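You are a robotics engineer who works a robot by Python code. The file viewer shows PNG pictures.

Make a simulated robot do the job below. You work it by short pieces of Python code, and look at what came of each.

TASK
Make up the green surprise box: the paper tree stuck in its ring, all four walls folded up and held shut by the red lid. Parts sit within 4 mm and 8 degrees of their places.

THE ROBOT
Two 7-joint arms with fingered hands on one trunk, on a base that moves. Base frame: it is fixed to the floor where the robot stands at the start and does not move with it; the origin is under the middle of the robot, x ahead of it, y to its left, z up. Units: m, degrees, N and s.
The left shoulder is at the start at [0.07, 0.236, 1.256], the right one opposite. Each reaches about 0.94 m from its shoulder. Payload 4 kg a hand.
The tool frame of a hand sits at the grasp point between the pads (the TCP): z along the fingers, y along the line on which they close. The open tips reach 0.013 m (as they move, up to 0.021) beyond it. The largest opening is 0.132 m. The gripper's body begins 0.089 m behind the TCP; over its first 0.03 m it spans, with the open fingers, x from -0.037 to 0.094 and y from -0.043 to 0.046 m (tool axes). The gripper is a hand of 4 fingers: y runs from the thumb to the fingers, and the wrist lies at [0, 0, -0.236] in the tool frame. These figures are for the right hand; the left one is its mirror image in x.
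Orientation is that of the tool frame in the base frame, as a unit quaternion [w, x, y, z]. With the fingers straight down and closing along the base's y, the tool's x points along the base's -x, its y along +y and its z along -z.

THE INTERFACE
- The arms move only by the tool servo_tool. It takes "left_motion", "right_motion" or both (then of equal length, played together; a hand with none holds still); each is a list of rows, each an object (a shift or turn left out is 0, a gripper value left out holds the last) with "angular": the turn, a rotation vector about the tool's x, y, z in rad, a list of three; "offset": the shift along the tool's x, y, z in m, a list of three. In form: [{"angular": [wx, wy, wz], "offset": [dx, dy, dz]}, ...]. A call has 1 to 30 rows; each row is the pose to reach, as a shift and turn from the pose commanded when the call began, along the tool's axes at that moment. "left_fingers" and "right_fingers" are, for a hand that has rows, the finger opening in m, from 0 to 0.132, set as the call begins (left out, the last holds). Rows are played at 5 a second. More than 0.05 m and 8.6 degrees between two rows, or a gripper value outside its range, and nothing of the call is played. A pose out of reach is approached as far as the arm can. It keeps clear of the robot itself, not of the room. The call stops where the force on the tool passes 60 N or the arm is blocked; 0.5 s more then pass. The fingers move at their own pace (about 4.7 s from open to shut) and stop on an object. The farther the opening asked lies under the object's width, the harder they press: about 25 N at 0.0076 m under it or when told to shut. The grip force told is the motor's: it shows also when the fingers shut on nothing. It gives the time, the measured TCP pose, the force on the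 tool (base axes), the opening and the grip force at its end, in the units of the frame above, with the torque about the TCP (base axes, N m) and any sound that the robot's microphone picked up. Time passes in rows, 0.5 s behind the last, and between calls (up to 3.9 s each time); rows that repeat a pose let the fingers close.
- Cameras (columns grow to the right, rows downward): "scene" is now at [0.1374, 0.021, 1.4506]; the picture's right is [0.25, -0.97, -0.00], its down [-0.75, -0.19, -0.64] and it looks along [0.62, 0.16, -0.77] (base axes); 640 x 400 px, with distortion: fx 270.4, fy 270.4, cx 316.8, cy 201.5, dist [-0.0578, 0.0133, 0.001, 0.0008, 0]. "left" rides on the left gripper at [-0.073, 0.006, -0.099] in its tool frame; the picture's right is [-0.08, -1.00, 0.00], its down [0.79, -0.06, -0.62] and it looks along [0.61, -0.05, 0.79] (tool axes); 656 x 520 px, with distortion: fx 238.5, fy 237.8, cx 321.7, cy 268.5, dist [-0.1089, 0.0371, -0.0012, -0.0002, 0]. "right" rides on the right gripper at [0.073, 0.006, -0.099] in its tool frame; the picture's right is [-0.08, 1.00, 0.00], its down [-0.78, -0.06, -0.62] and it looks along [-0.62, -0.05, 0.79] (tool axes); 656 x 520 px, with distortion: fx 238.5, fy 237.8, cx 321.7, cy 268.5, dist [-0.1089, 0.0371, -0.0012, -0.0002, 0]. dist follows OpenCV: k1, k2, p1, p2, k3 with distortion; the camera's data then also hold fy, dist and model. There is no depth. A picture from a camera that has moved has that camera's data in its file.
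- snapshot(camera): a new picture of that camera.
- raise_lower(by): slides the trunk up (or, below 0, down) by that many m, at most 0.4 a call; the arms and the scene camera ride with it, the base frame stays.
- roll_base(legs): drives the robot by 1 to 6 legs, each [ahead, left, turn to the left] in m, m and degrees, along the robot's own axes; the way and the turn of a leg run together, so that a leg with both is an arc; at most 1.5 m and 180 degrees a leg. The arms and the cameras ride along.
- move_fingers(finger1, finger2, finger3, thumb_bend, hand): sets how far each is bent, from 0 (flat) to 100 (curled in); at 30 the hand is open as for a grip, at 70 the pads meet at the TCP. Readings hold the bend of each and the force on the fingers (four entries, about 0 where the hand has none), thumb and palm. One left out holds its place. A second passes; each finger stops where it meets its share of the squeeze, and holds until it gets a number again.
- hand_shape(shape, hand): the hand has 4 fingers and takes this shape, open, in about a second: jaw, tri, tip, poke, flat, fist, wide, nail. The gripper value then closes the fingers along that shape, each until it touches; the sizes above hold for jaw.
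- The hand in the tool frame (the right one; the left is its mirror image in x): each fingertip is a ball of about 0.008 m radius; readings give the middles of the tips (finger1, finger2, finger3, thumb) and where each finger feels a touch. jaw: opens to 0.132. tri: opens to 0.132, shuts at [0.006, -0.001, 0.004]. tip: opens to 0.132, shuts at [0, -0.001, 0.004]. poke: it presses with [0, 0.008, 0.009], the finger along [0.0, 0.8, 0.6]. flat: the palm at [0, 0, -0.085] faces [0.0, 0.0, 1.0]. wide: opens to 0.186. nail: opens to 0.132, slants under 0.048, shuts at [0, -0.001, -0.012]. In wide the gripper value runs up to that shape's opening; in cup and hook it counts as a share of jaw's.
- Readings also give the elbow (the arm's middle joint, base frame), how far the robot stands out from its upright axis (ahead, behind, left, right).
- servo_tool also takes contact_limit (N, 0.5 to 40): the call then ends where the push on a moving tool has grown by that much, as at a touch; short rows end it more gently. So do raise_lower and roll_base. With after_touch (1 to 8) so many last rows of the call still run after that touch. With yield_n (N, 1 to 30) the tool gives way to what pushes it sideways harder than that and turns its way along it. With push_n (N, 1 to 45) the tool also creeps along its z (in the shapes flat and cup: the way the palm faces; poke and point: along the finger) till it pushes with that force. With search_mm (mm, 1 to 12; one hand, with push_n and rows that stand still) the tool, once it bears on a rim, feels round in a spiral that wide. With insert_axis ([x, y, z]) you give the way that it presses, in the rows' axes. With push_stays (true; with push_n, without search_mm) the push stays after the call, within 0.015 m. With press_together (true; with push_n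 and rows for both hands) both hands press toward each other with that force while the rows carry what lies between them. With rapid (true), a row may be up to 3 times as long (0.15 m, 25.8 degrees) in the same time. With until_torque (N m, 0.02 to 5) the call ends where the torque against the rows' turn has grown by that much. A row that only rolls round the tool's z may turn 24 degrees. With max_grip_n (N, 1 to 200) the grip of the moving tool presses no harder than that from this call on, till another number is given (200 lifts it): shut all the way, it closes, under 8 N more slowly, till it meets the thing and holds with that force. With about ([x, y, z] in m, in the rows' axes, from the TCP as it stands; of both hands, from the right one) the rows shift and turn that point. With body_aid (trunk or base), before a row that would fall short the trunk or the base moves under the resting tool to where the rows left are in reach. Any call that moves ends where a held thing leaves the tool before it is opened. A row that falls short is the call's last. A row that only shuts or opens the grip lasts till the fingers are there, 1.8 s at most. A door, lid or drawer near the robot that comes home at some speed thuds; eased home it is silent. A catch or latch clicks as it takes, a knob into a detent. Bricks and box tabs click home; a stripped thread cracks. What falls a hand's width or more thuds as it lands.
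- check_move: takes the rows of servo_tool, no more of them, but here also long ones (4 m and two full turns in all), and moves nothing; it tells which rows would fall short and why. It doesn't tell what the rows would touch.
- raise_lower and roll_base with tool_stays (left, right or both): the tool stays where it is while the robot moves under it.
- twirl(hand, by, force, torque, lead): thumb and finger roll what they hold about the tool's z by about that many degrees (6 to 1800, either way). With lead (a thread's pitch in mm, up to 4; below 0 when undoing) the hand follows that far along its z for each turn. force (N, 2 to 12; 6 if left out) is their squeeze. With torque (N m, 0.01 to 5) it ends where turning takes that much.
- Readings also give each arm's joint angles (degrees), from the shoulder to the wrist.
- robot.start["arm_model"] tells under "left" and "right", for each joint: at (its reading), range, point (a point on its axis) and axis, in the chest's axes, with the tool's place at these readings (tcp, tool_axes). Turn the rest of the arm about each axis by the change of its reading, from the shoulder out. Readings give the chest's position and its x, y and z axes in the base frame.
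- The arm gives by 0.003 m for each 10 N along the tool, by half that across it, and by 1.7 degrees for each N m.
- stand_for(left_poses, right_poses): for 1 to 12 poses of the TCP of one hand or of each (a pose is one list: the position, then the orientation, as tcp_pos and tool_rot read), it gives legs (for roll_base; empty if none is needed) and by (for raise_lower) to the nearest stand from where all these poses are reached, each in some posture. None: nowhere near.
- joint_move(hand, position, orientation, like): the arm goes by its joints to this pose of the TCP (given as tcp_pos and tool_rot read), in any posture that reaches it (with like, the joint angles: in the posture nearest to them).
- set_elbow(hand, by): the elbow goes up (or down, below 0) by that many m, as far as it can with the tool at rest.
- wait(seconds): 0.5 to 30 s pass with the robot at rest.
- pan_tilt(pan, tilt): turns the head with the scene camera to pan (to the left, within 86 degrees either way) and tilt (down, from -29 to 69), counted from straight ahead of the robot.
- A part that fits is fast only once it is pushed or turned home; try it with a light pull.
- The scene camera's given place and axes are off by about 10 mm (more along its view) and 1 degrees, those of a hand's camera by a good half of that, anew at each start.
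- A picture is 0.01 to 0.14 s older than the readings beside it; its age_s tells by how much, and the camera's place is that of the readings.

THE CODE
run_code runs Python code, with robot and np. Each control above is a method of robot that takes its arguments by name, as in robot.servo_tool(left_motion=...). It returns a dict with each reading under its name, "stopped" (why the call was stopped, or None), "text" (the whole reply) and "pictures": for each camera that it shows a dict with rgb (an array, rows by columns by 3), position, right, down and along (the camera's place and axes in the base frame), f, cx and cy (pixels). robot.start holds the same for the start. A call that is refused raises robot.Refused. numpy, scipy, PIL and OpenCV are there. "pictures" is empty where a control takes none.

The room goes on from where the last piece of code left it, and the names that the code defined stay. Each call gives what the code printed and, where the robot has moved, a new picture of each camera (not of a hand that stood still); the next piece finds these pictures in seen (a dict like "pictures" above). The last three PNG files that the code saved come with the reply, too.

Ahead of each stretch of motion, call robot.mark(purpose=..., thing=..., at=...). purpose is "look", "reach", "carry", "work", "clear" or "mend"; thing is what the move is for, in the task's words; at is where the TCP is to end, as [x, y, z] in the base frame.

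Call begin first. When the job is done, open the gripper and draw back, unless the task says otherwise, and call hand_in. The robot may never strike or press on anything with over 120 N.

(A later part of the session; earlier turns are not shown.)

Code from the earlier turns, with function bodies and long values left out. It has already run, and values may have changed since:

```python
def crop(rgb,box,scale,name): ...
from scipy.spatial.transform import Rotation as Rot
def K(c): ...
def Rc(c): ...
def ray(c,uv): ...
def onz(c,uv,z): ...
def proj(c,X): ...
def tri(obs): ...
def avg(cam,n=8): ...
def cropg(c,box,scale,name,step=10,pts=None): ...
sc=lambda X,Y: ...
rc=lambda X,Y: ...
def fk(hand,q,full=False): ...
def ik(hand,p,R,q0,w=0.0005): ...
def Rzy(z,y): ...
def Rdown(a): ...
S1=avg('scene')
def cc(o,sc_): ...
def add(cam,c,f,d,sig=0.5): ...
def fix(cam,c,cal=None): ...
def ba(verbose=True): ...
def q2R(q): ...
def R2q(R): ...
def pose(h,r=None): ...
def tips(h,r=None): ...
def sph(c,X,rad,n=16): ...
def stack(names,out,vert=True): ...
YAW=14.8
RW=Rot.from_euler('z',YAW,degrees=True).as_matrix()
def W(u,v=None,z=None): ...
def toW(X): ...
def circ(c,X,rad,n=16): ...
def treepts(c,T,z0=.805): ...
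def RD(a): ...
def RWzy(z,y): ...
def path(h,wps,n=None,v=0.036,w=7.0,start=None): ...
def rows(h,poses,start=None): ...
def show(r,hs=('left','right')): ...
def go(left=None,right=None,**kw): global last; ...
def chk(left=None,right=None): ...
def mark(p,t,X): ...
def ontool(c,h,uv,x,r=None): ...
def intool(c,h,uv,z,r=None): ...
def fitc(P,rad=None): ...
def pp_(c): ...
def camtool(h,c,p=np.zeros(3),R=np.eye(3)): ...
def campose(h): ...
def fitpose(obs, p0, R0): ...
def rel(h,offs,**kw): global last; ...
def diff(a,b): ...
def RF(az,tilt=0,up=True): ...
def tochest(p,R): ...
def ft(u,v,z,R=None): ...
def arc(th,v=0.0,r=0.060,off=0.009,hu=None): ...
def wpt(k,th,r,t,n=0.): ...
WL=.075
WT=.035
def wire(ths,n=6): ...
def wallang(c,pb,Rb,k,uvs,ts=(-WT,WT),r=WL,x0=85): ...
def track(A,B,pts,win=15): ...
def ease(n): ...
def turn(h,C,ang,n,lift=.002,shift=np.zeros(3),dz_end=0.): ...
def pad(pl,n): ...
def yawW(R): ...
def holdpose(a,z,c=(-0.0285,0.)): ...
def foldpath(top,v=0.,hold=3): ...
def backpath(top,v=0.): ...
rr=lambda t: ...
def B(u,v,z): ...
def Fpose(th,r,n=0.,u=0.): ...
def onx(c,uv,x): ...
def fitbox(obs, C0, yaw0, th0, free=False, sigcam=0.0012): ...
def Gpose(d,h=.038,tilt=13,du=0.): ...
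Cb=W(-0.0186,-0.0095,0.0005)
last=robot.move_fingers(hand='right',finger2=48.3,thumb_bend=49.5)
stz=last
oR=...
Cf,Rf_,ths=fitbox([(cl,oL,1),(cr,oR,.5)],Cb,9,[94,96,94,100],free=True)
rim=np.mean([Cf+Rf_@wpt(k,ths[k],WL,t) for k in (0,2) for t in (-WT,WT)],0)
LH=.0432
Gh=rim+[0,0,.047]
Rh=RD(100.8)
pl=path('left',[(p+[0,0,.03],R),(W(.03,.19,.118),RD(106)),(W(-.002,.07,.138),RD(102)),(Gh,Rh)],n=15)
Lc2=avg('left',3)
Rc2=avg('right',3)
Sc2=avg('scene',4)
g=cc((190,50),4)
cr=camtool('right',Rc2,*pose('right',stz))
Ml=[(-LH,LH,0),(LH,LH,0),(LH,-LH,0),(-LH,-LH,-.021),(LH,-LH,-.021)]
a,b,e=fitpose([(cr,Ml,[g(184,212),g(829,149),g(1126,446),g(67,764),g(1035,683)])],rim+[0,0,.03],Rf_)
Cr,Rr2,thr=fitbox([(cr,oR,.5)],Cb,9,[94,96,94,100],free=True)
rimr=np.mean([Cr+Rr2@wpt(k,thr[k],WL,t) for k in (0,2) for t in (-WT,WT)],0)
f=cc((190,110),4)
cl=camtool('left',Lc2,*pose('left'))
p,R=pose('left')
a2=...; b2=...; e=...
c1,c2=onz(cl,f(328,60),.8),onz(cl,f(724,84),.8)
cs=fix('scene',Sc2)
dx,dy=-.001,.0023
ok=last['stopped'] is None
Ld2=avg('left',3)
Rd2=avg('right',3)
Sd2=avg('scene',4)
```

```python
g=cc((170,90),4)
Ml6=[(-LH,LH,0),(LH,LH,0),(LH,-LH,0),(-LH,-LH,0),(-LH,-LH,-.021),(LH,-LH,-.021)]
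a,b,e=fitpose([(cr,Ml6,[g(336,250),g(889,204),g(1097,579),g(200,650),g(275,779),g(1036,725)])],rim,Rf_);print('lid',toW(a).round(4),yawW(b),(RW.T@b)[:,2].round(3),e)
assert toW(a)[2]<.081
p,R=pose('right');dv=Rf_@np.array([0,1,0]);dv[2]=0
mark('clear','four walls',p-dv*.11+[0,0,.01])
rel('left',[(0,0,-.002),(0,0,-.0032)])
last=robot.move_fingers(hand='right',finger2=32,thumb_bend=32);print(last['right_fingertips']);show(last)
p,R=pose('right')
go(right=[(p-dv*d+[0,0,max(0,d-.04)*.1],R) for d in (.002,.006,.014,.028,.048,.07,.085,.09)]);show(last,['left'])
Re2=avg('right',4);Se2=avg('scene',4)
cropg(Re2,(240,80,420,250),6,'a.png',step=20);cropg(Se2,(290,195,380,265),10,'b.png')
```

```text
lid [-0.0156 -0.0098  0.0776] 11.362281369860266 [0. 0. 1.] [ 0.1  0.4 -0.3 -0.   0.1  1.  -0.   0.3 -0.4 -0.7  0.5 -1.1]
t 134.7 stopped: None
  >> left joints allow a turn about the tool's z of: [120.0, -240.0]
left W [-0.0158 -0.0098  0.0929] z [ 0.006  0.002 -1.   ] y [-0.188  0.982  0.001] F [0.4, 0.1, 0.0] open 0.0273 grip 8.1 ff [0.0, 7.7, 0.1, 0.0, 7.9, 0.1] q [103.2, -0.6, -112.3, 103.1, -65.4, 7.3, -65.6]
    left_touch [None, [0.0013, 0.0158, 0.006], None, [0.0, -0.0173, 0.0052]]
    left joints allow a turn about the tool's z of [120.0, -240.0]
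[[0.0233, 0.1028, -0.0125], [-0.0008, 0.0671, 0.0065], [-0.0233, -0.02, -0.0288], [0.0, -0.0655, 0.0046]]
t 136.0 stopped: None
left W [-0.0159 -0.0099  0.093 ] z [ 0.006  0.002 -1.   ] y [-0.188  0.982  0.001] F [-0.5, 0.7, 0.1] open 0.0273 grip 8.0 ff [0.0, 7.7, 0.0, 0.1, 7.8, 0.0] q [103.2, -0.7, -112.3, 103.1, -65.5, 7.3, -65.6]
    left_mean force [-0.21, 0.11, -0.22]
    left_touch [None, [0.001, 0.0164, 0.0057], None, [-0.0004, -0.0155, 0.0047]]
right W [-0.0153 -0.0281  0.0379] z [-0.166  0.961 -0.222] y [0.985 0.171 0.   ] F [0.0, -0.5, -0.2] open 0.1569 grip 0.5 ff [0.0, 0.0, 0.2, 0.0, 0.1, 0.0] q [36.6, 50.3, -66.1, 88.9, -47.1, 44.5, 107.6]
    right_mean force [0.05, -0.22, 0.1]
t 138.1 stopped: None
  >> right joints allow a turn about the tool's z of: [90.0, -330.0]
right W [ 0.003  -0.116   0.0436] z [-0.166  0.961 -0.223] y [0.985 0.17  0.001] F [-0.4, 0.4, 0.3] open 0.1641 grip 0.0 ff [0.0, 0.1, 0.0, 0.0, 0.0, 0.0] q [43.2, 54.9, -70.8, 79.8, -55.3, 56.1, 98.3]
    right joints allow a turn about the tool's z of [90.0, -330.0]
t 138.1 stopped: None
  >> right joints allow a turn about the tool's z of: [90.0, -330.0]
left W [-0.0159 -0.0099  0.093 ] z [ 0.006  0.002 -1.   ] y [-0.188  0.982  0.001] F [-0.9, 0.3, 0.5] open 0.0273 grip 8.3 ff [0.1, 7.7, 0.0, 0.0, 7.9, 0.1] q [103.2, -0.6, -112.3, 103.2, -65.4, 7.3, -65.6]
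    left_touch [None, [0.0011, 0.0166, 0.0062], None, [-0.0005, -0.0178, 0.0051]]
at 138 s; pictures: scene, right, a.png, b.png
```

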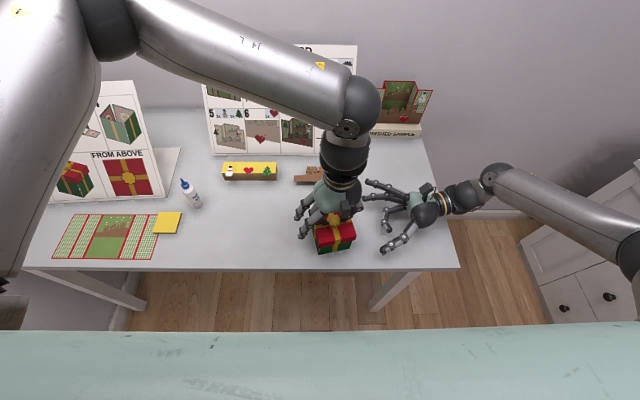

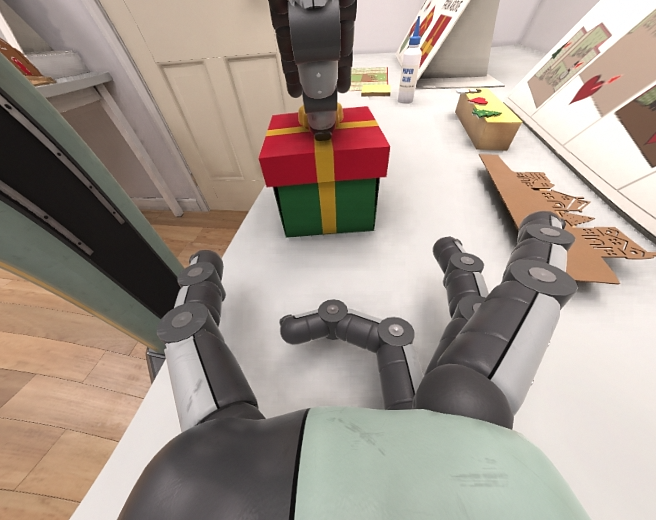

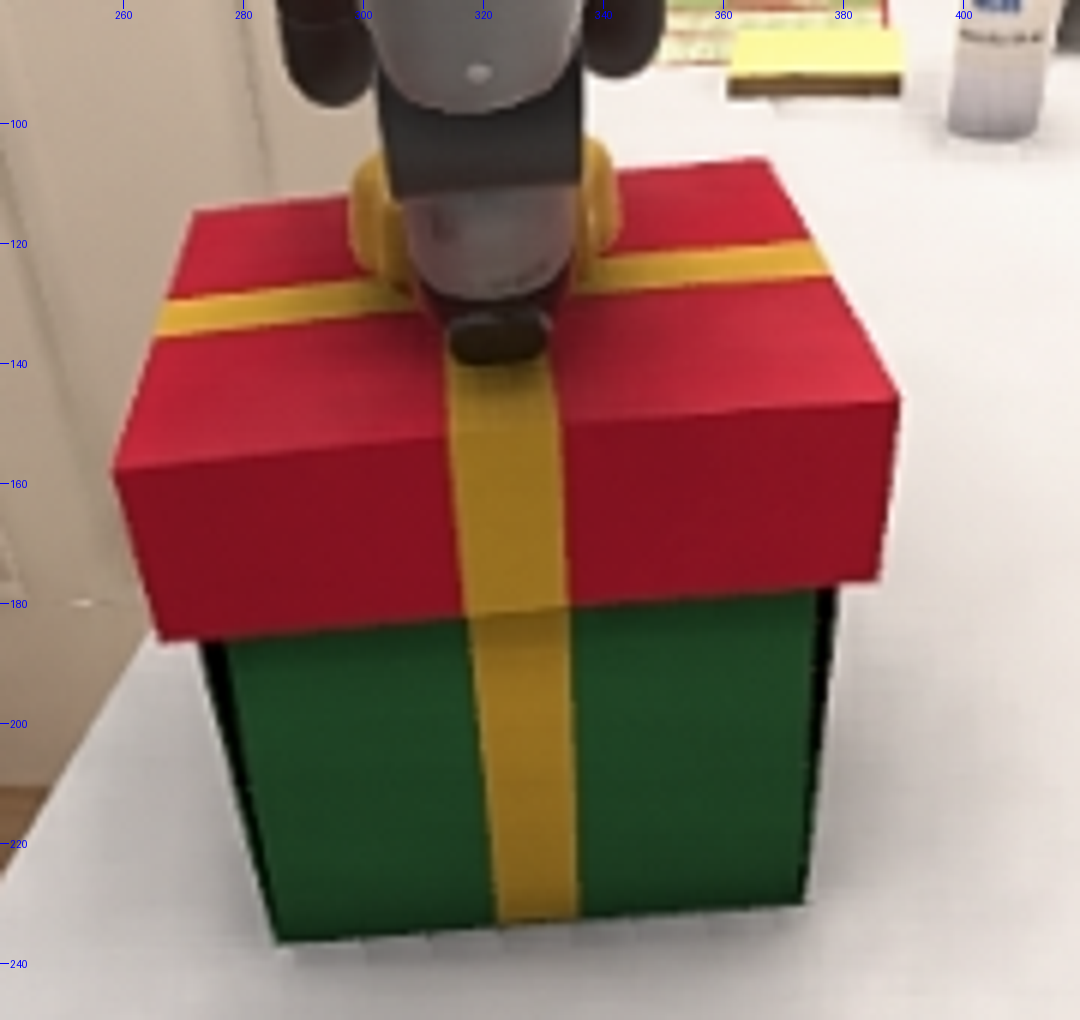

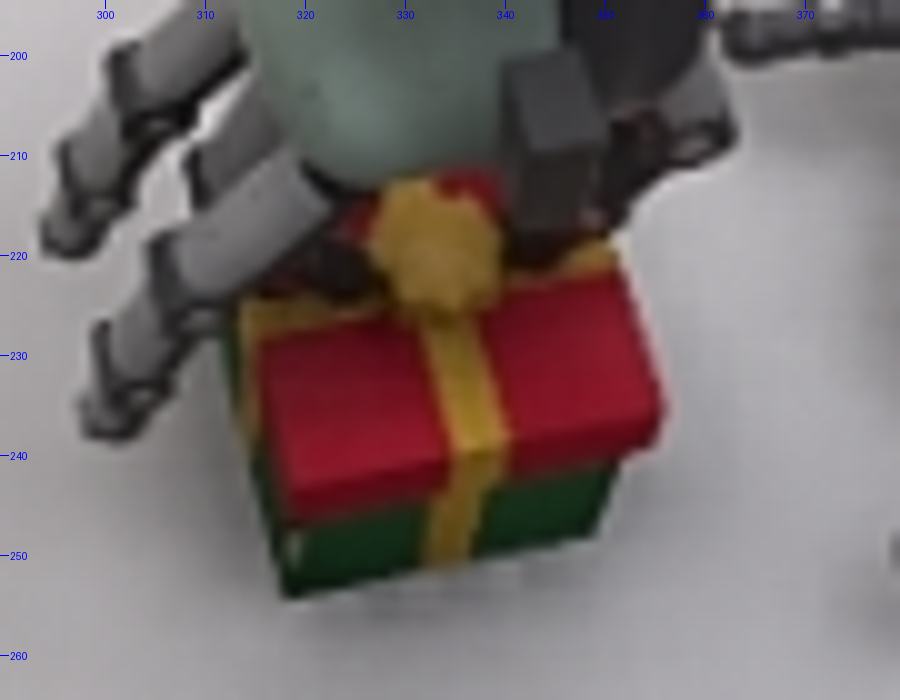

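```python
g=cc((240,80),6);cr=camtool('right',Re2,*pose('right'))
a,b,e=fitpose([(cr,Ml6,[g(193,211),g(767,157),g(901,396),g(112,469),g(160,645),g(879,581)])],rim,Rf_);print('lid',toW(a).round(4),yawW(b),(RW.T@b)[:,2].round(3),e)
for dz in (.076,.077,.078):
    c1,c2=onz(cr,g(276,945),a[2]-dz),onz(cr,g(805,905),a[2]-dz);print(dz,(b.T@(c1-a)).round(4),(b.T@(c2-a)).round(4))
Le2=avg('left',4)
cropg(Ld2,(215,115,435,175),6,'t1.png');cropg(Le2,(215,115,435,175),6,'t2.png');stack(['t1.png','t2.png'],'a.png')
```

```text
lid [-0.0145 -0.009   0.0776] 11.520014808226568 [-0.005 -0.001  1.   ] [ 0.1  0.2 -0.1 -0.   0.3  0.8 -0.1  0.7 -0.4 -0.9  0.2 -0.8]
0.076 [-0.0395 -0.0393 -0.0758] [ 0.0395 -0.0397 -0.0762]
0.077 [-0.0398 -0.0382 -0.0768] [ 0.0398 -0.0386 -0.0772]
0.078 [-0.0401 -0.0371 -0.0778] [ 0.0401 -0.0375 -0.0782]
at 138 s; pictures: a.png
```

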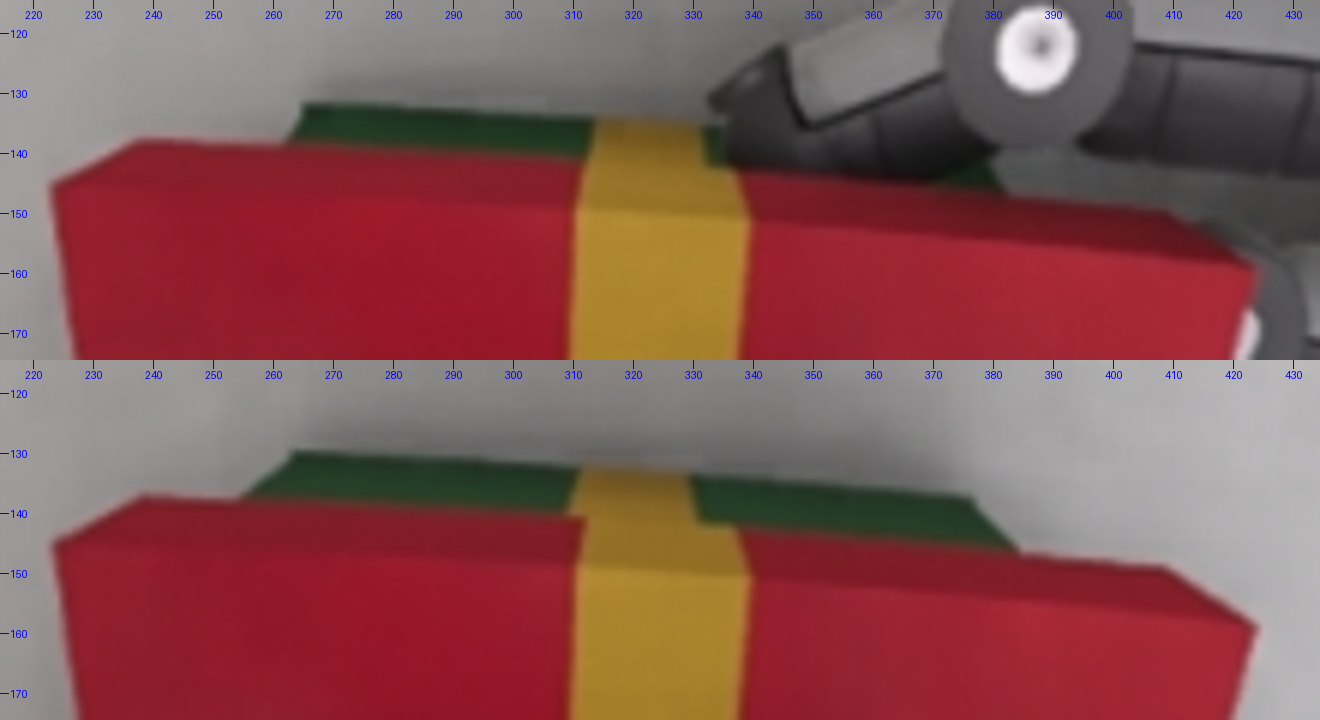

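```python
f=cc((215,115),6);h=lambda x,y:f(x,y-360)
ct=camtool('left',Le2)
Ml5=[(LH,LH,0),(LH,-LH,0),(-LH,LH,0),(LH,LH,-.021),(LH,-LH,-.021)]
uv5=[h(50,544),h(1259,627),(246.8,294.5),h(140,495),h(1168,567)]
a2,b2,e=fitpose([(ct,Ml5,uv5)],[0,0,.016],np.diag([-1,1,-1.]));print(a2.round(4),b2.round(3),e)
def onplane(c,uv,P,n):
    o,d=ray(c,uv);return o+d*((P-o)@n)/(d@n)
for uv in (h(292,451),h(974,497),h(581,468),h(688,473)): print((b2.T@(onplane(ct,uv,a2-.0772*b2[:,2],b2[:,2])-a2)).round(4))
```

```text
[ 0.0014 -0.0006  0.0156] [[-1.     0.009  0.   ]
 [ 0.009  1.    -0.008]
 [-0.    -0.008 -1.   ]] [ 0.2 -0.2 -0.1 -0.2  0.1 -0.2 -0.5  0.2  0.3  0.3]
[ 0.0402  0.0417 -0.0772]
[ 0.0404 -0.0381 -0.0772]
[ 0.0401  0.0082 -0.0772]
[ 0.0404 -0.0043 -0.0772]
at 138 s; pictures: none, as the robot has not moved
```

```python
mark('work','red lid',pose('left')[0]+Rf_@[0,.002,-.001])
rel('left',[(0,0,0),(0,.0008,0),(0,.0016,0),(0,.002,0),(0,.002,0),(0,.002,0)],push_n=8)
Lf2=avg('left',4)
uv5b=track(Le2,Lf2,uv5,9);a2,b2,e=fitpose([(ct,Ml5,uv5b)],a2,b2);print(e)
for uv in track(Le2,Lf2,[h(292,451),h(974,497)],7): print((b2.T@(onplane(ct,uv,a2-.077*b2[:,2],b2[:,2])-a2)).round(4))
cropg(Le2,(215,115,435,175),6,'t1.png');cropg(Lf2,(215,115,435,175),6,'t2.png');stack(['t1.png','t2.png'],'a.png')
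```

```text
t 139.4 stopped: None
  >> left joints allow a turn about the tool's z of: [120.0, -240.0]
left W [-0.0161 -0.0085  0.0921] z [ 0.008 -0.002 -1.   ] y [-0.188  0.982 -0.004] F [0.2, -1.3, 8.0] open 0.0276 grip 9.0 ff [0.0, 8.8, 0.1, 0.1, 11.9, 0.1] q [103.0, -0.2, -112.4, 103.5, -65.2, 6.9, -65.7]
    left_mean force [0.11, -2.4, 7.17]
    left_touch [None, [0.0014, 0.015, 0.0056], None, [0.0008, -0.0173, 0.0062]]
    left joints allow a turn about the tool's z of [120.0, -240.0]
[ 0.1 -0.2  0.1 -0.1  0.1 -0.2 -0.3  0.2  0.   0.3]
[ 0.0413  0.0417 -0.077 ]
[ 0.0416 -0.038  -0.077 ]
at 139 s; pictures: scene, a.png
```

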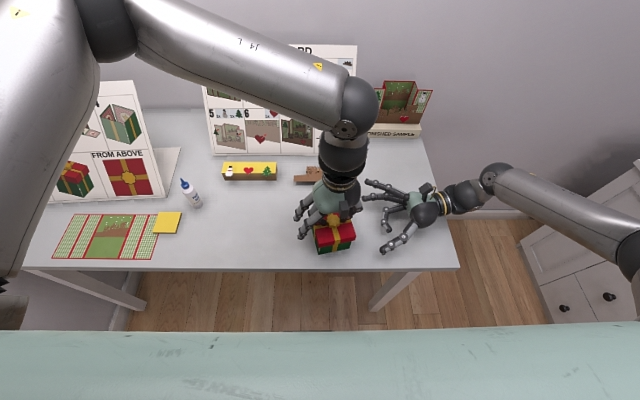

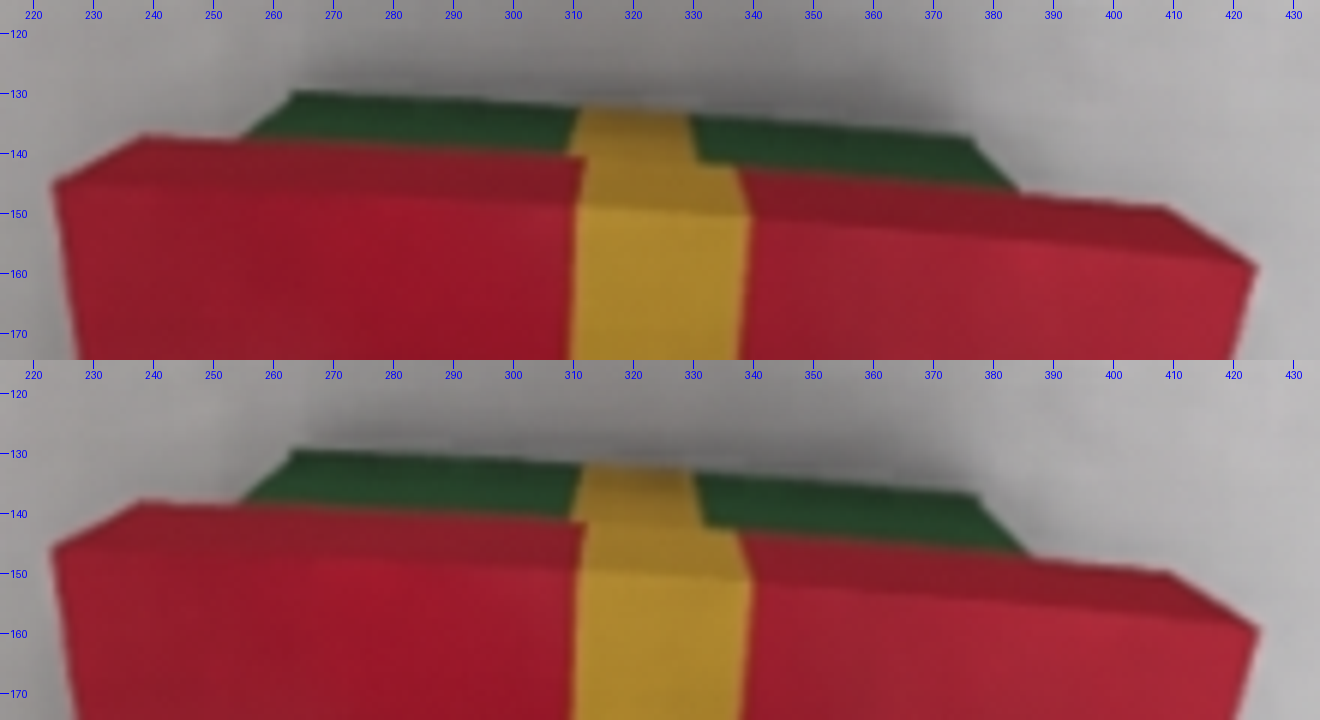

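```python
mark('clear','red lid',W(-.05,.16,.20))
rel('left',[(0,.0003,-.0015),(0,.0006,-.003),(0,.0008,-.0035)])
rel('left',[(0,0,0)]*5,left_fingers=0.06)
Lg2=avg('left',4);Rg2=avg('right',4)
uv5c=track(Le2,Lg2,uv5,9);a2,b2,e=fitpose([(ct,Ml5,uv5c)],a2,b2);print(e)
for uv in track(Le2,Lg2,[h(292,451),h(974,497)],7): print((b2.T@(onplane(ct,uv,a2-.077*b2[:,2],b2[:,2])-a2)).round(4))
cropg(Lg2,(215,115,435,310),6,'a.png');cropg(Rg2,(240,80,420,250),6,'b.png',step=20)
```

```text
t 140.3 stopped: None
  >> left joints allow a turn about the tool's z of: [120.0, -240.0]
left W [-0.0178 -0.0063  0.0918] z [ 0.006  0.002 -1.   ] y [-0.188  0.982  0.001] F [0.1, 0.7, 0.4] open 0.0273 grip 7.1 ff [0.0, 7.5, 0.0, 0.0, 7.5, 0.0] q [103.1, -0.2, -112.3, 103.7, -65.4, 7.0, -65.5]
    left_touch [None, [0.0014, 0.0165, 0.0056], None, [0.0002, -0.0168, 0.0058]]
    left joints allow a turn about the tool's z of [120.0, -240.0]
t 142.7 stopped: None
  >> left joints allow a turn about the tool's z of: [120.0, -240.0]
left W [-0.0178 -0.0064  0.0914] z [ 0.006  0.002 -1.   ] y [-0.188  0.982  0.001] F [-0.9, 0.7, 0.8] open 0.0604 grip 0.1 ff [0.0, 0.7, 0.0, 0.1, 0.0, 0.1] q [103.1, -0.2, -112.4, 103.6, -65.4, 7.0, -65.5]
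    left_mean force [0.04, 0.25, 0.83]
    left_touch [None, [0.004, 0.0388, 0.0147], None, None]
    left joints allow a turn about the tool's z of [120.0, -240.0]
[ 0.1 -0.2  0.1 -0.1  0.2 -0.2 -0.3  0.3 -0.   0.3]
[ 0.0413  0.0407 -0.077 ]
[ 0.0415 -0.0391 -0.077 ]
at 143 s; pictures: scene, left, a.png, b.png
```

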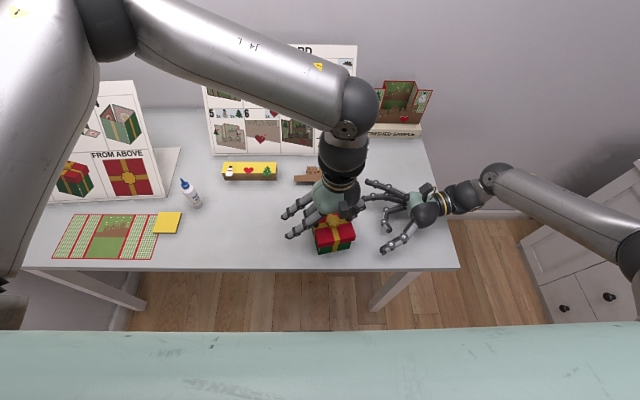

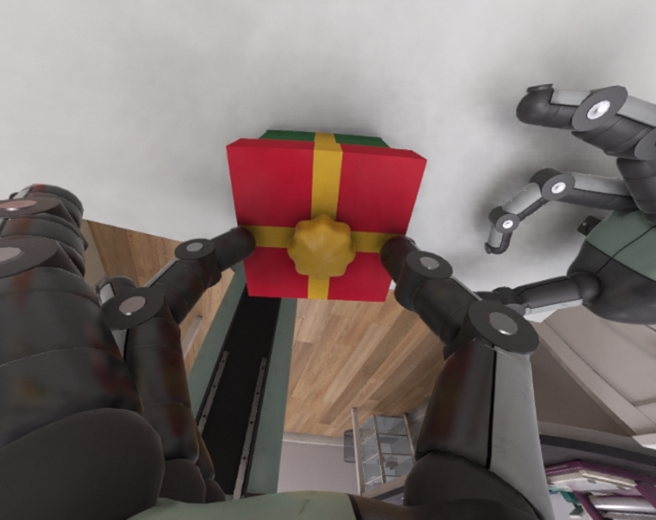

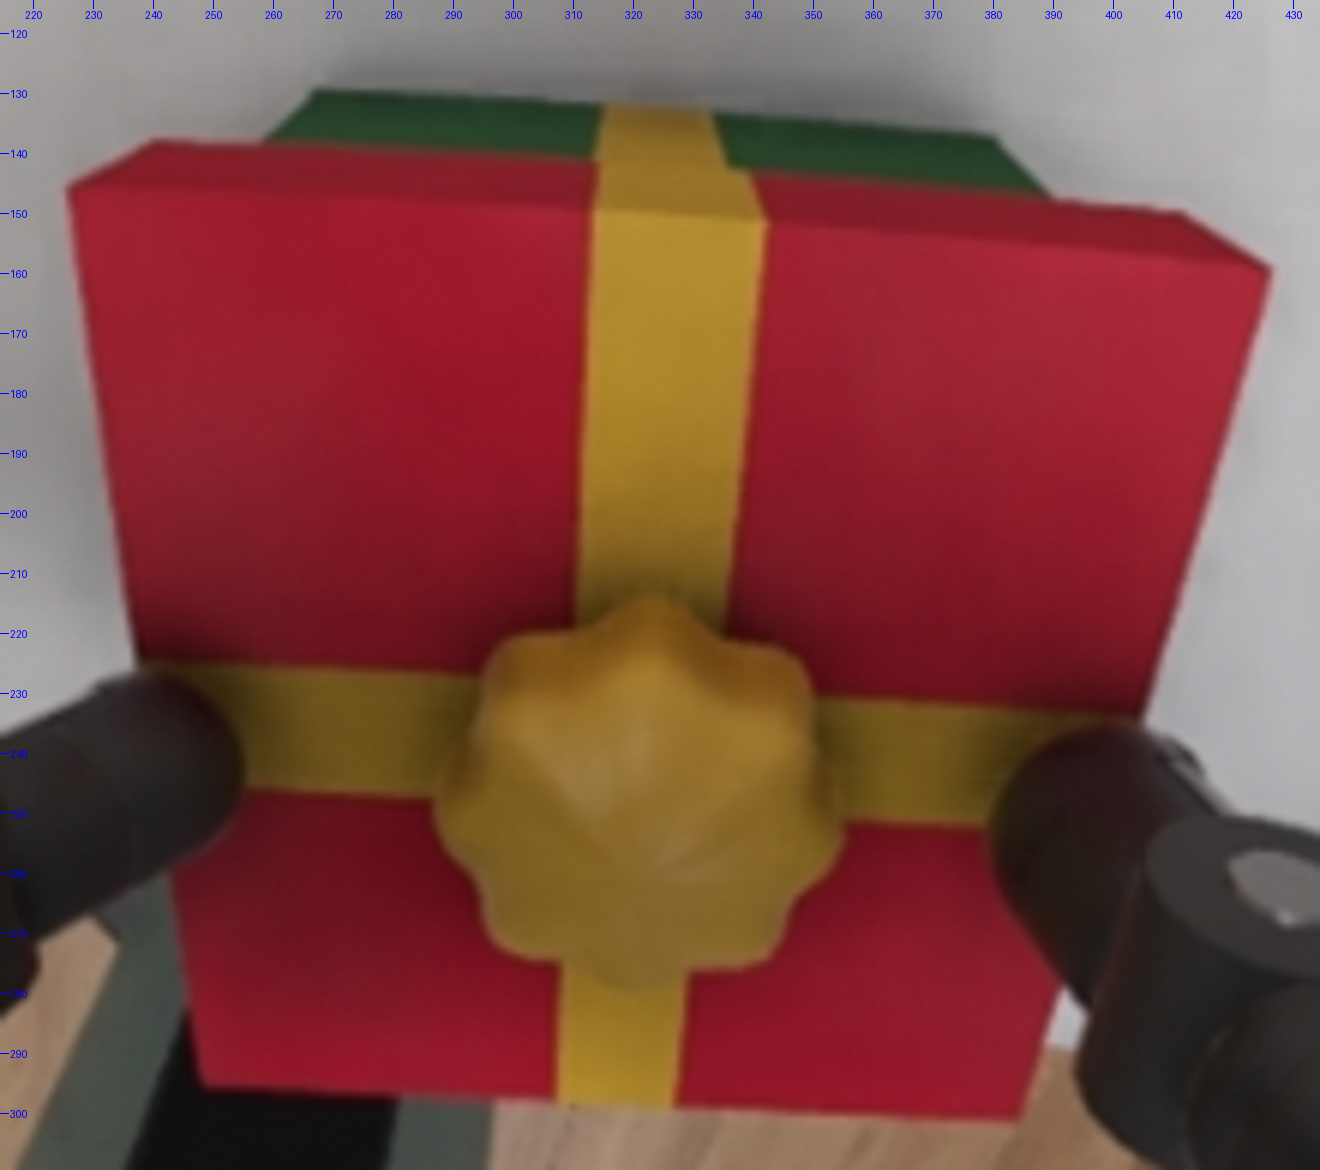

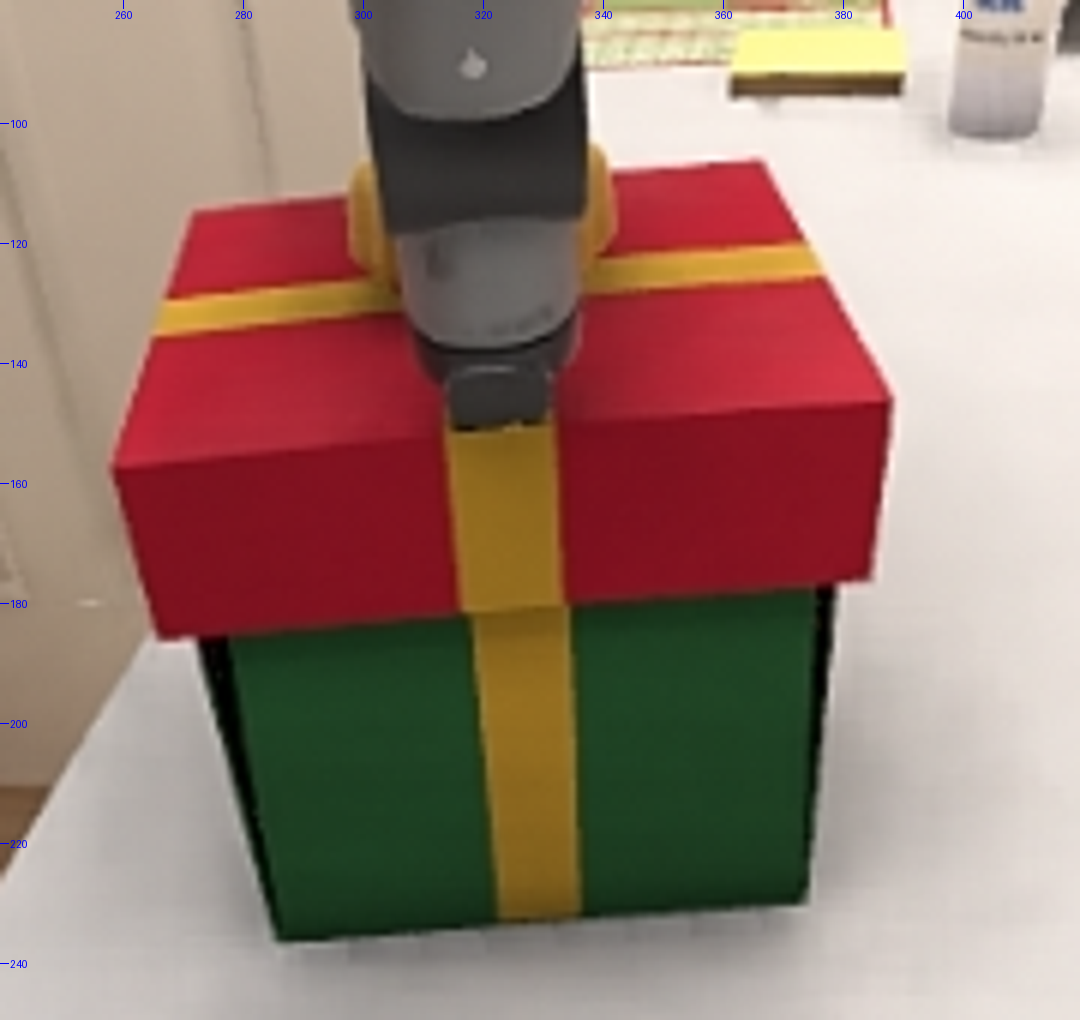

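```python
p,R=pose('left')
pl=[(p+[0,0,.003],R)]+path('left',[(p+[0,0,.05],R),(W(-.05,.16,.20),R)],n=9,start=(p+[0,0,.003],R))
go(left=pl)
Rh2=avg('right',4);Lh2=avg('left',4)
g=cc((240,80),6);uvr=[g(193,211),g(767,157),g(901,396),g(112,469),g(160,645),g(879,581)];uvb=[g(276,945),g(805,905)]
for nm,im in(('before',Rg2),('after',Rh2)):
    a,b,e=fitpose([(cr,Ml6,track(Re2,im,uvr,9))],rim,Rf_);print(nm,toW(a).round(4),round(yawW(b),1),(RW.T@b)[:,2].round(3),[(b.T@(onz(cr,uv,a[2]-.0767)-a)).round(4) for uv in track(Re2,im,uvb,9)])
cropg(Rh2,(240,80,420,250),4.5,'t1.png',step=20);cropg(diff(Rh2,Rg2),(240,80,420,250),4.5,'t2.png',step=20);stack(['t1.png','t2.png'],'a.png',False)
```

```text
t 145.2 stopped: None
  >> left joints allow a turn about the tool's z of: [100.0, -240.0]
left W [-0.0503  0.1602  0.2001] z [ 0.002 -0.002 -1.   ] y [-0.186  0.982 -0.002] F [-0.2, -1.2, -0.3] open 0.0604 grip 0.0 ff [0.1, 0.0, 0.1, 0.0, 0.1, 0.0] q [120.1, 30.1, -110.3, 132.9, -69.0, 15.6, -67.4]
    left joints allow a turn about the tool's z of [100.0, -240.0]
before [-0.0152 -0.0078  0.0771] 11.5 [-0.003 -0.     1.   ] [array([-0.0391, -0.039 , -0.0766]), array([ 0.0408, -0.0394, -0.0768])]
after [-0.0142 -0.0039  0.0752] 7.7 [-0.032 -0.002  0.999] [array([-0.0408, -0.0431, -0.0756]), array([ 0.0395, -0.0379, -0.0781])]
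at 145 s; pictures: scene, left, a.png
```

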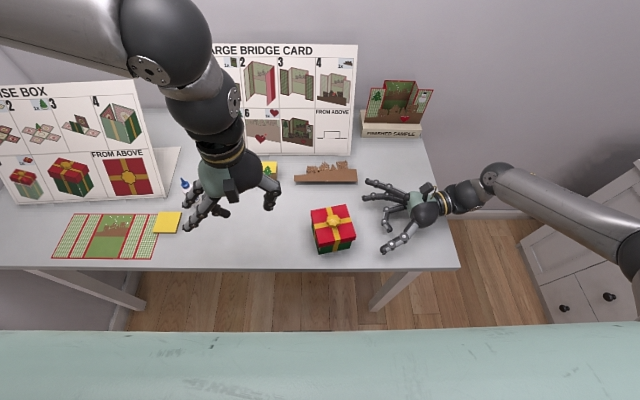

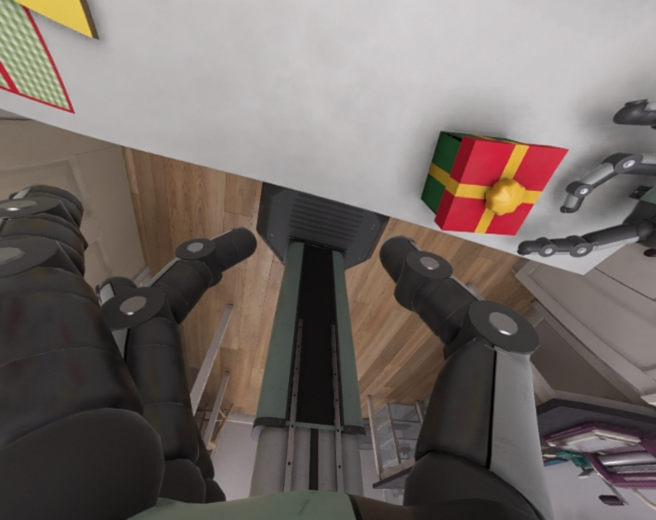

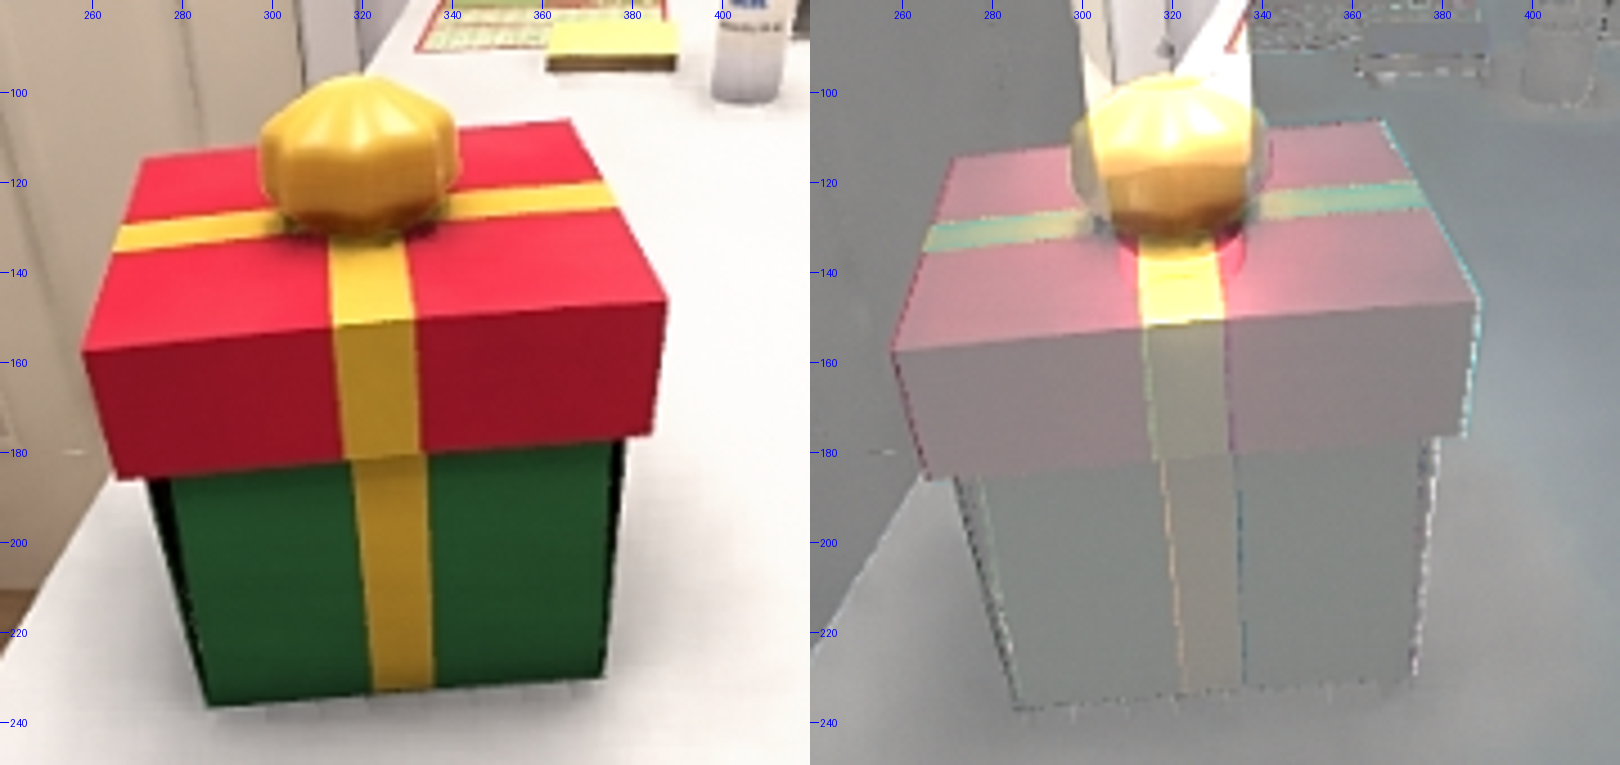

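```python
p,R=pose('right');G=W(-.01,-.21,.13)
mark('clear','green surprise box',G)
go(right=path('right',[(G,R)],n=7))
last=robot.wait(seconds=2)
Li2=avg('left',6);Ri2=avg('right',6);Si2=avg('scene',6)
cropg(Li2,(410,120,580,245),6,'t1.png');cropg(diff(Li2,Lh2),(410,120,580,245),4,'t2.png');stack(['t1.png','t2.png'],'a.png',False)
cr=camtool('right',Ri2,*pose('right'));u0,v0=proj(cr,rim-[0,0,.025])[0].round().astype(int);print(u0-55,v0-55)
cropg(Ri2,(u0-55,v0-55,u0+55,v0+55),9,'b.png')
cropg(S1,(0,40,480,290),2.5,'t1.png',step=50);cropg(Si2,(0,40,480,290),2.5,'t2.png',step=50);stack(['t1.png','t2.png'],'c.png')
```

```text
t 147.7 stopped: None
  >> right joints allow a turn about the tool's z of: [80.0, -310.0]
right W [-0.0119 -0.2107  0.1285] z [-0.168  0.961 -0.221] y [0.985 0.172 0.001] F [0.4, -0.1, 1.3] open 0.1641 grip 0.0 ff [0.0, 0.1, 0.1, 0.0, 0.0, 0.0] q [51.3, 67.7, -71.8, 83.9, -67.2, 65.3, 92.9]
    right joints allow a turn about the tool's z of [80.0, -310.0]
293 133
at 150 s; pictures: scene, right, a.png, b.png, c.png
```

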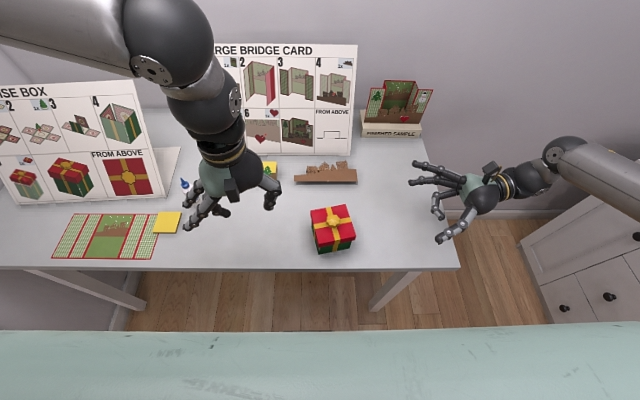

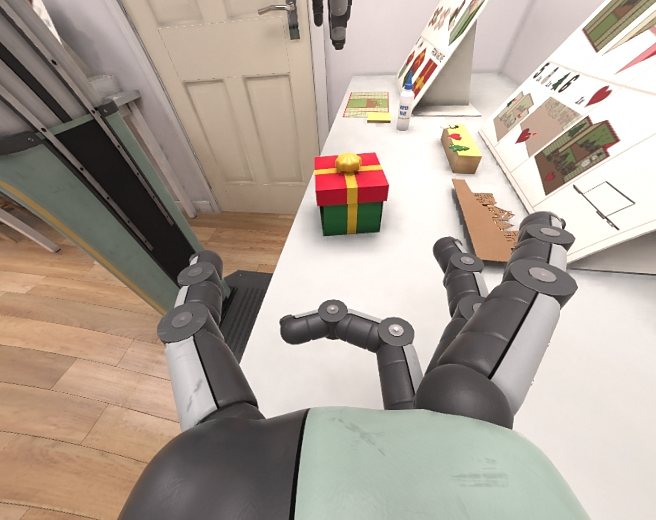

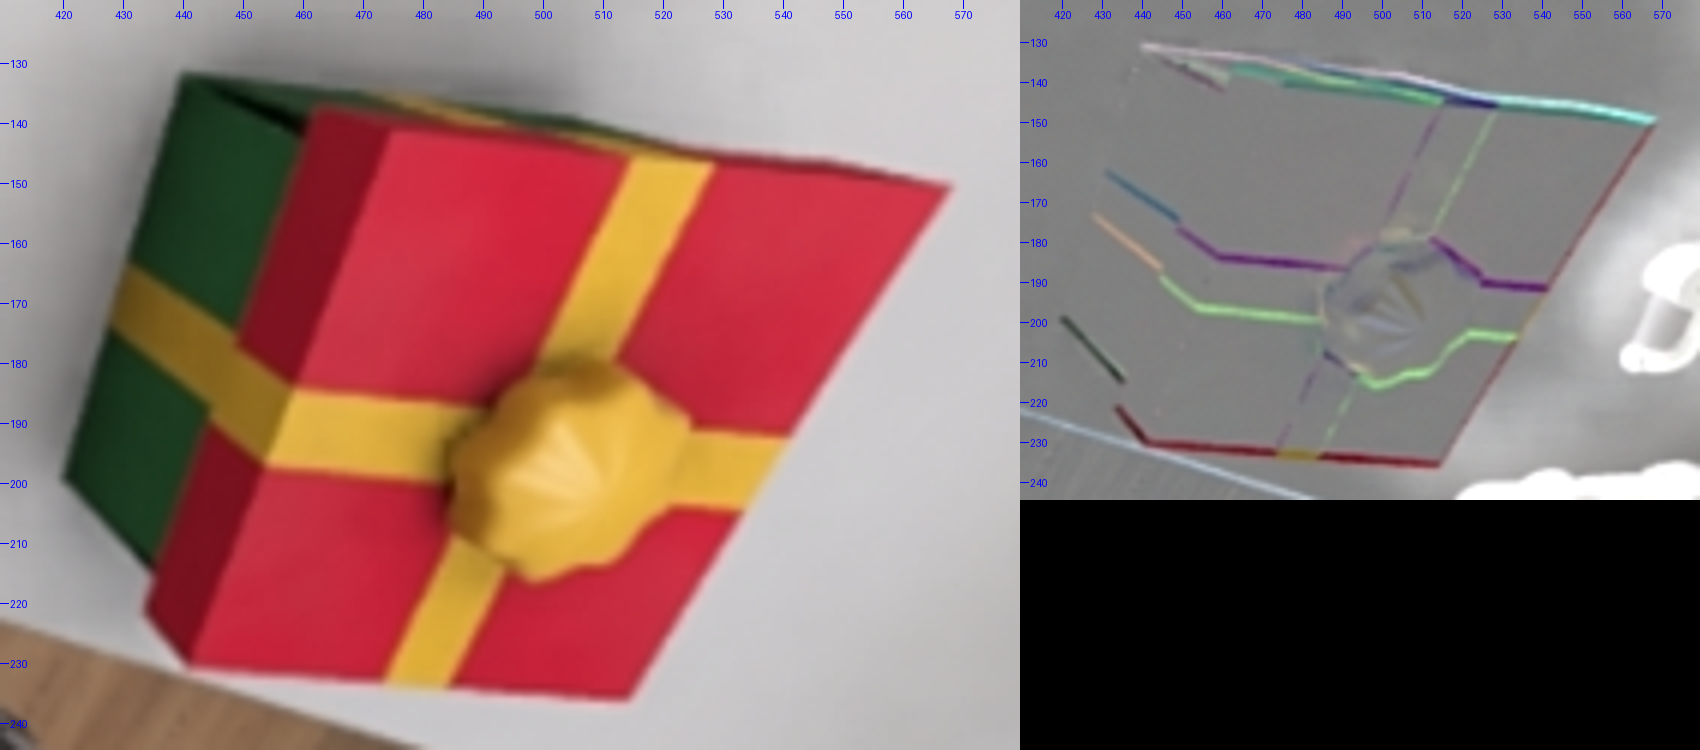

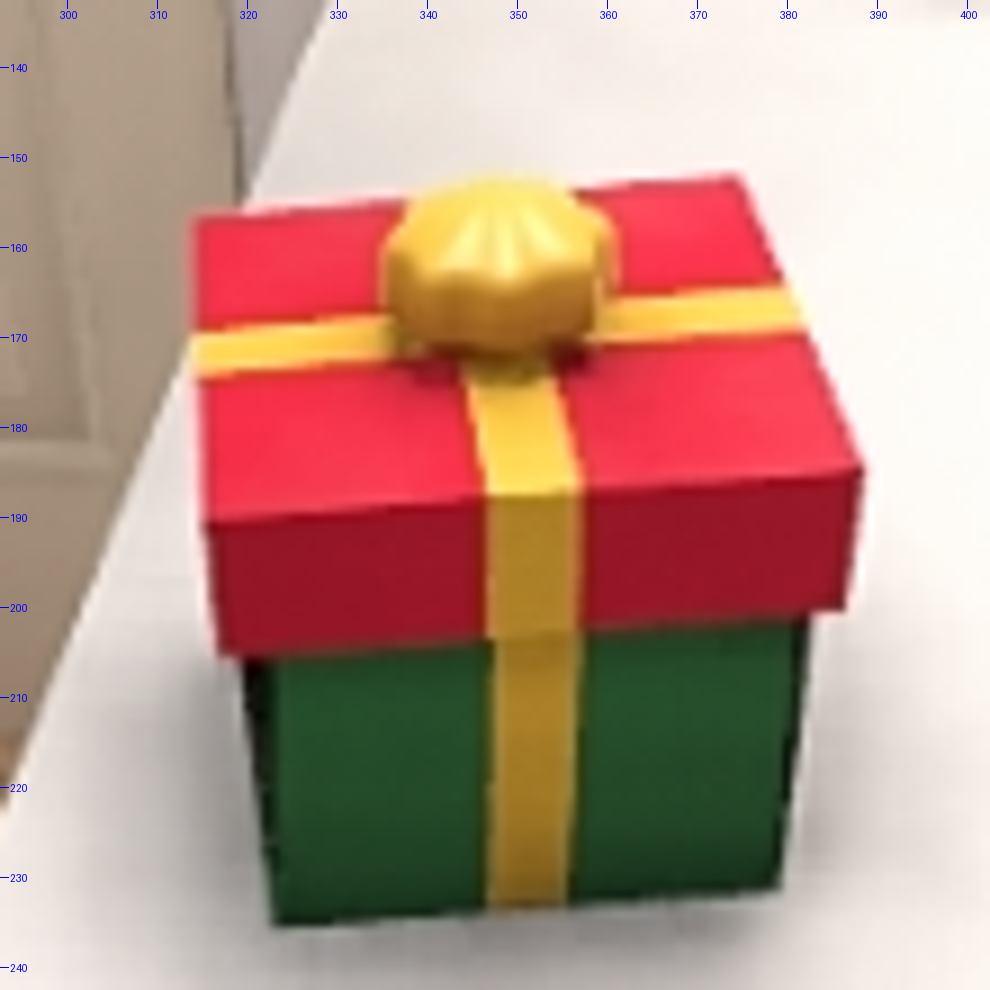

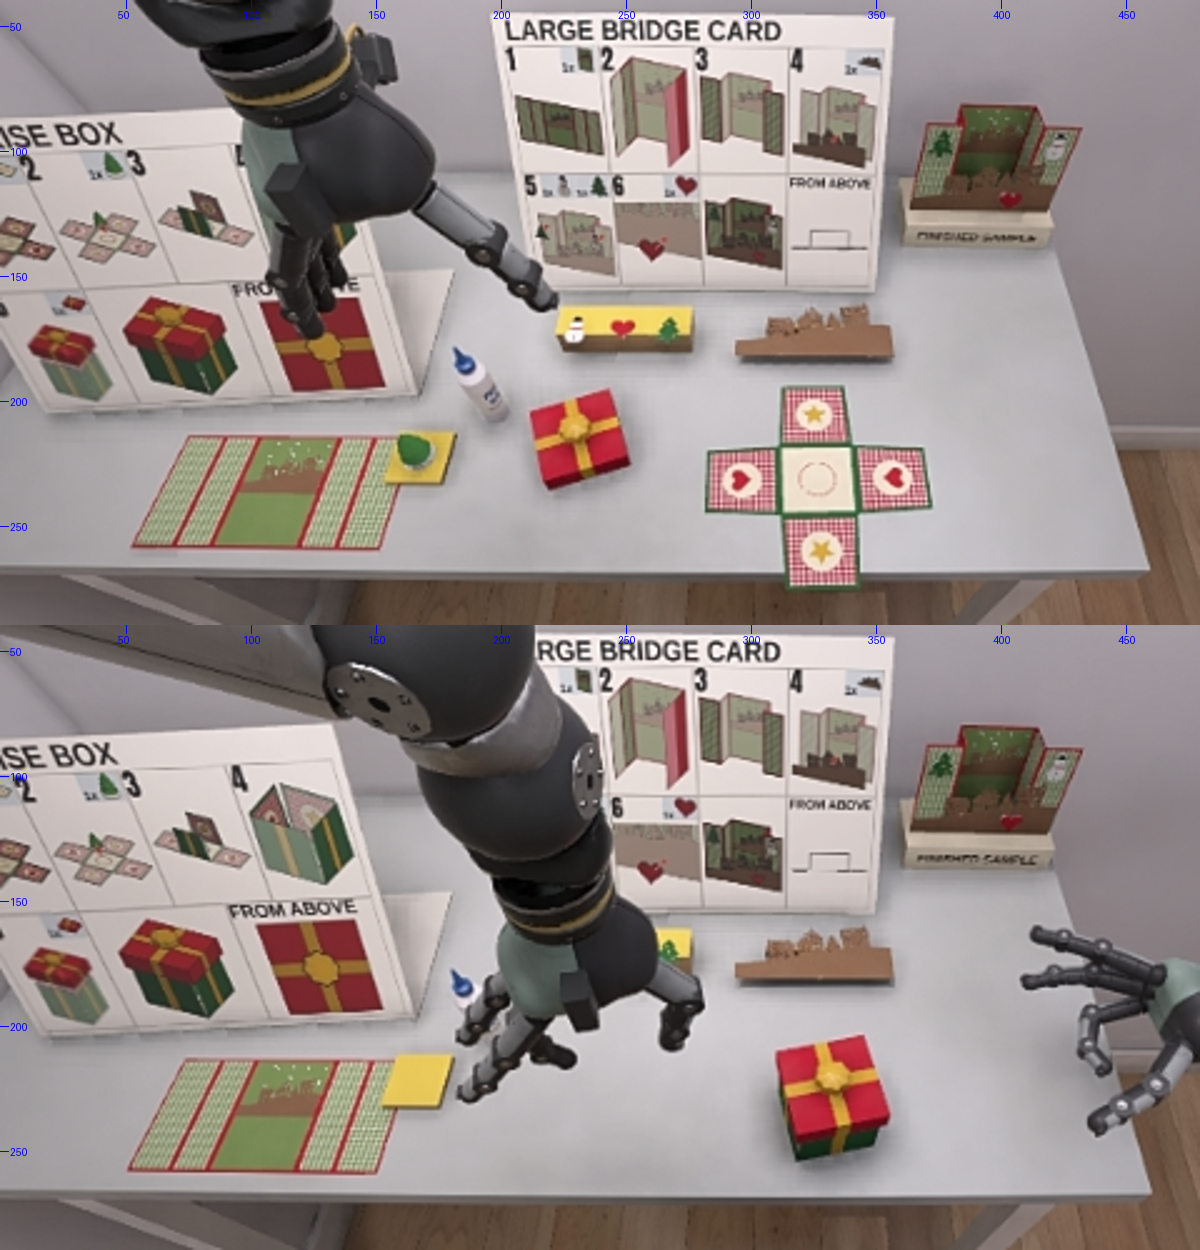

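```python
g=cc((293,133),9);f=cc((410,120),6)
uR=[g(190,215),g(741,173),g(866,466),g(202,522),g(219,659),g(846,611)];bR=[g(271,929),g(781,890)]
Ml7=[(LH,LH,0),(LH,-LH,0),(-LH,-LH,0),(-LH,LH,0),(LH,LH,-.021),(-LH,LH,-.021)]
uL=[f(391,129),f(955,184),f(631,702),f(188,666),f(315,104),f(142,610)];bL=[f(181,71),f(61,478)]
cl=camtool('left',Li2,*pose('left'))
def meas(c,M,u,bb):
    a,b,e=fitpose([(c,M,u)],rim,Rf_);print(toW(a).round(4),round(yawW(b),1),(RW.T@b)[:,2].round(3),np.abs(e).max(),[(Rot.from_euler('z',-yawW(b)-YAW,degrees=True).apply(onz(c,uv,a[2]-.0767)-a)).round(4) for uv in bb])
meas(cr,Ml6,uR,bR);meas(cl,Ml7,uL,bL);print('earlier');meas(cl,Ml7,track(Li2,Lh2,uL,11),track(Li2,Lh2,bL,11))
last=robot.wait(seconds=4)
Lj2=avg('left',6);Rj2=avg('right',6)
print((track(Ri2,Rj2,uR+bR,11)-np.array(uR+bR)).round(2).tolist());print((track(Li2,Lj2,uL+bL,11)-np.array(uL+bL)).round(2).tolist())
```

```text
[-0.0169 -0.0093  0.077 ] 11.7 [-0.001 -0.008  1.   ] 0.6 [array([-0.0393, -0.0391, -0.0767]), array([ 0.041 , -0.0391, -0.0767])]
[-0.0172 -0.009   0.0762] 11.5 [-0.003  0.011  1.   ] 0.7 [array([ 0.0414,  0.0411, -0.0767]), array([-0.0384,  0.0413, -0.0767])]
earlier
[-0.015  -0.0115  0.0745] 11.7 [0.059 0.094 0.994] 4.7 [array([ 0.0407,  0.0431, -0.0767]), array([-0.039 ,  0.0436, -0.0767])]
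[[-0.17, -0.15], [0.03, -0.07], [0.04, -0.05], [-0.06, -0.03], [-0.06, -0.13], [0.08, 0.02], [-0.07, 0.08], [0.05, 0.07]]
[[-0.17, 0.03], [-0.2, 0.07], [-0.09, -0.1], [0.04, 0.01], [-0.05, 0.11], [0.07, -0.08], [0.11, 0.13], [0.11, -0.05]]
at 154 s; pictures: scene
```

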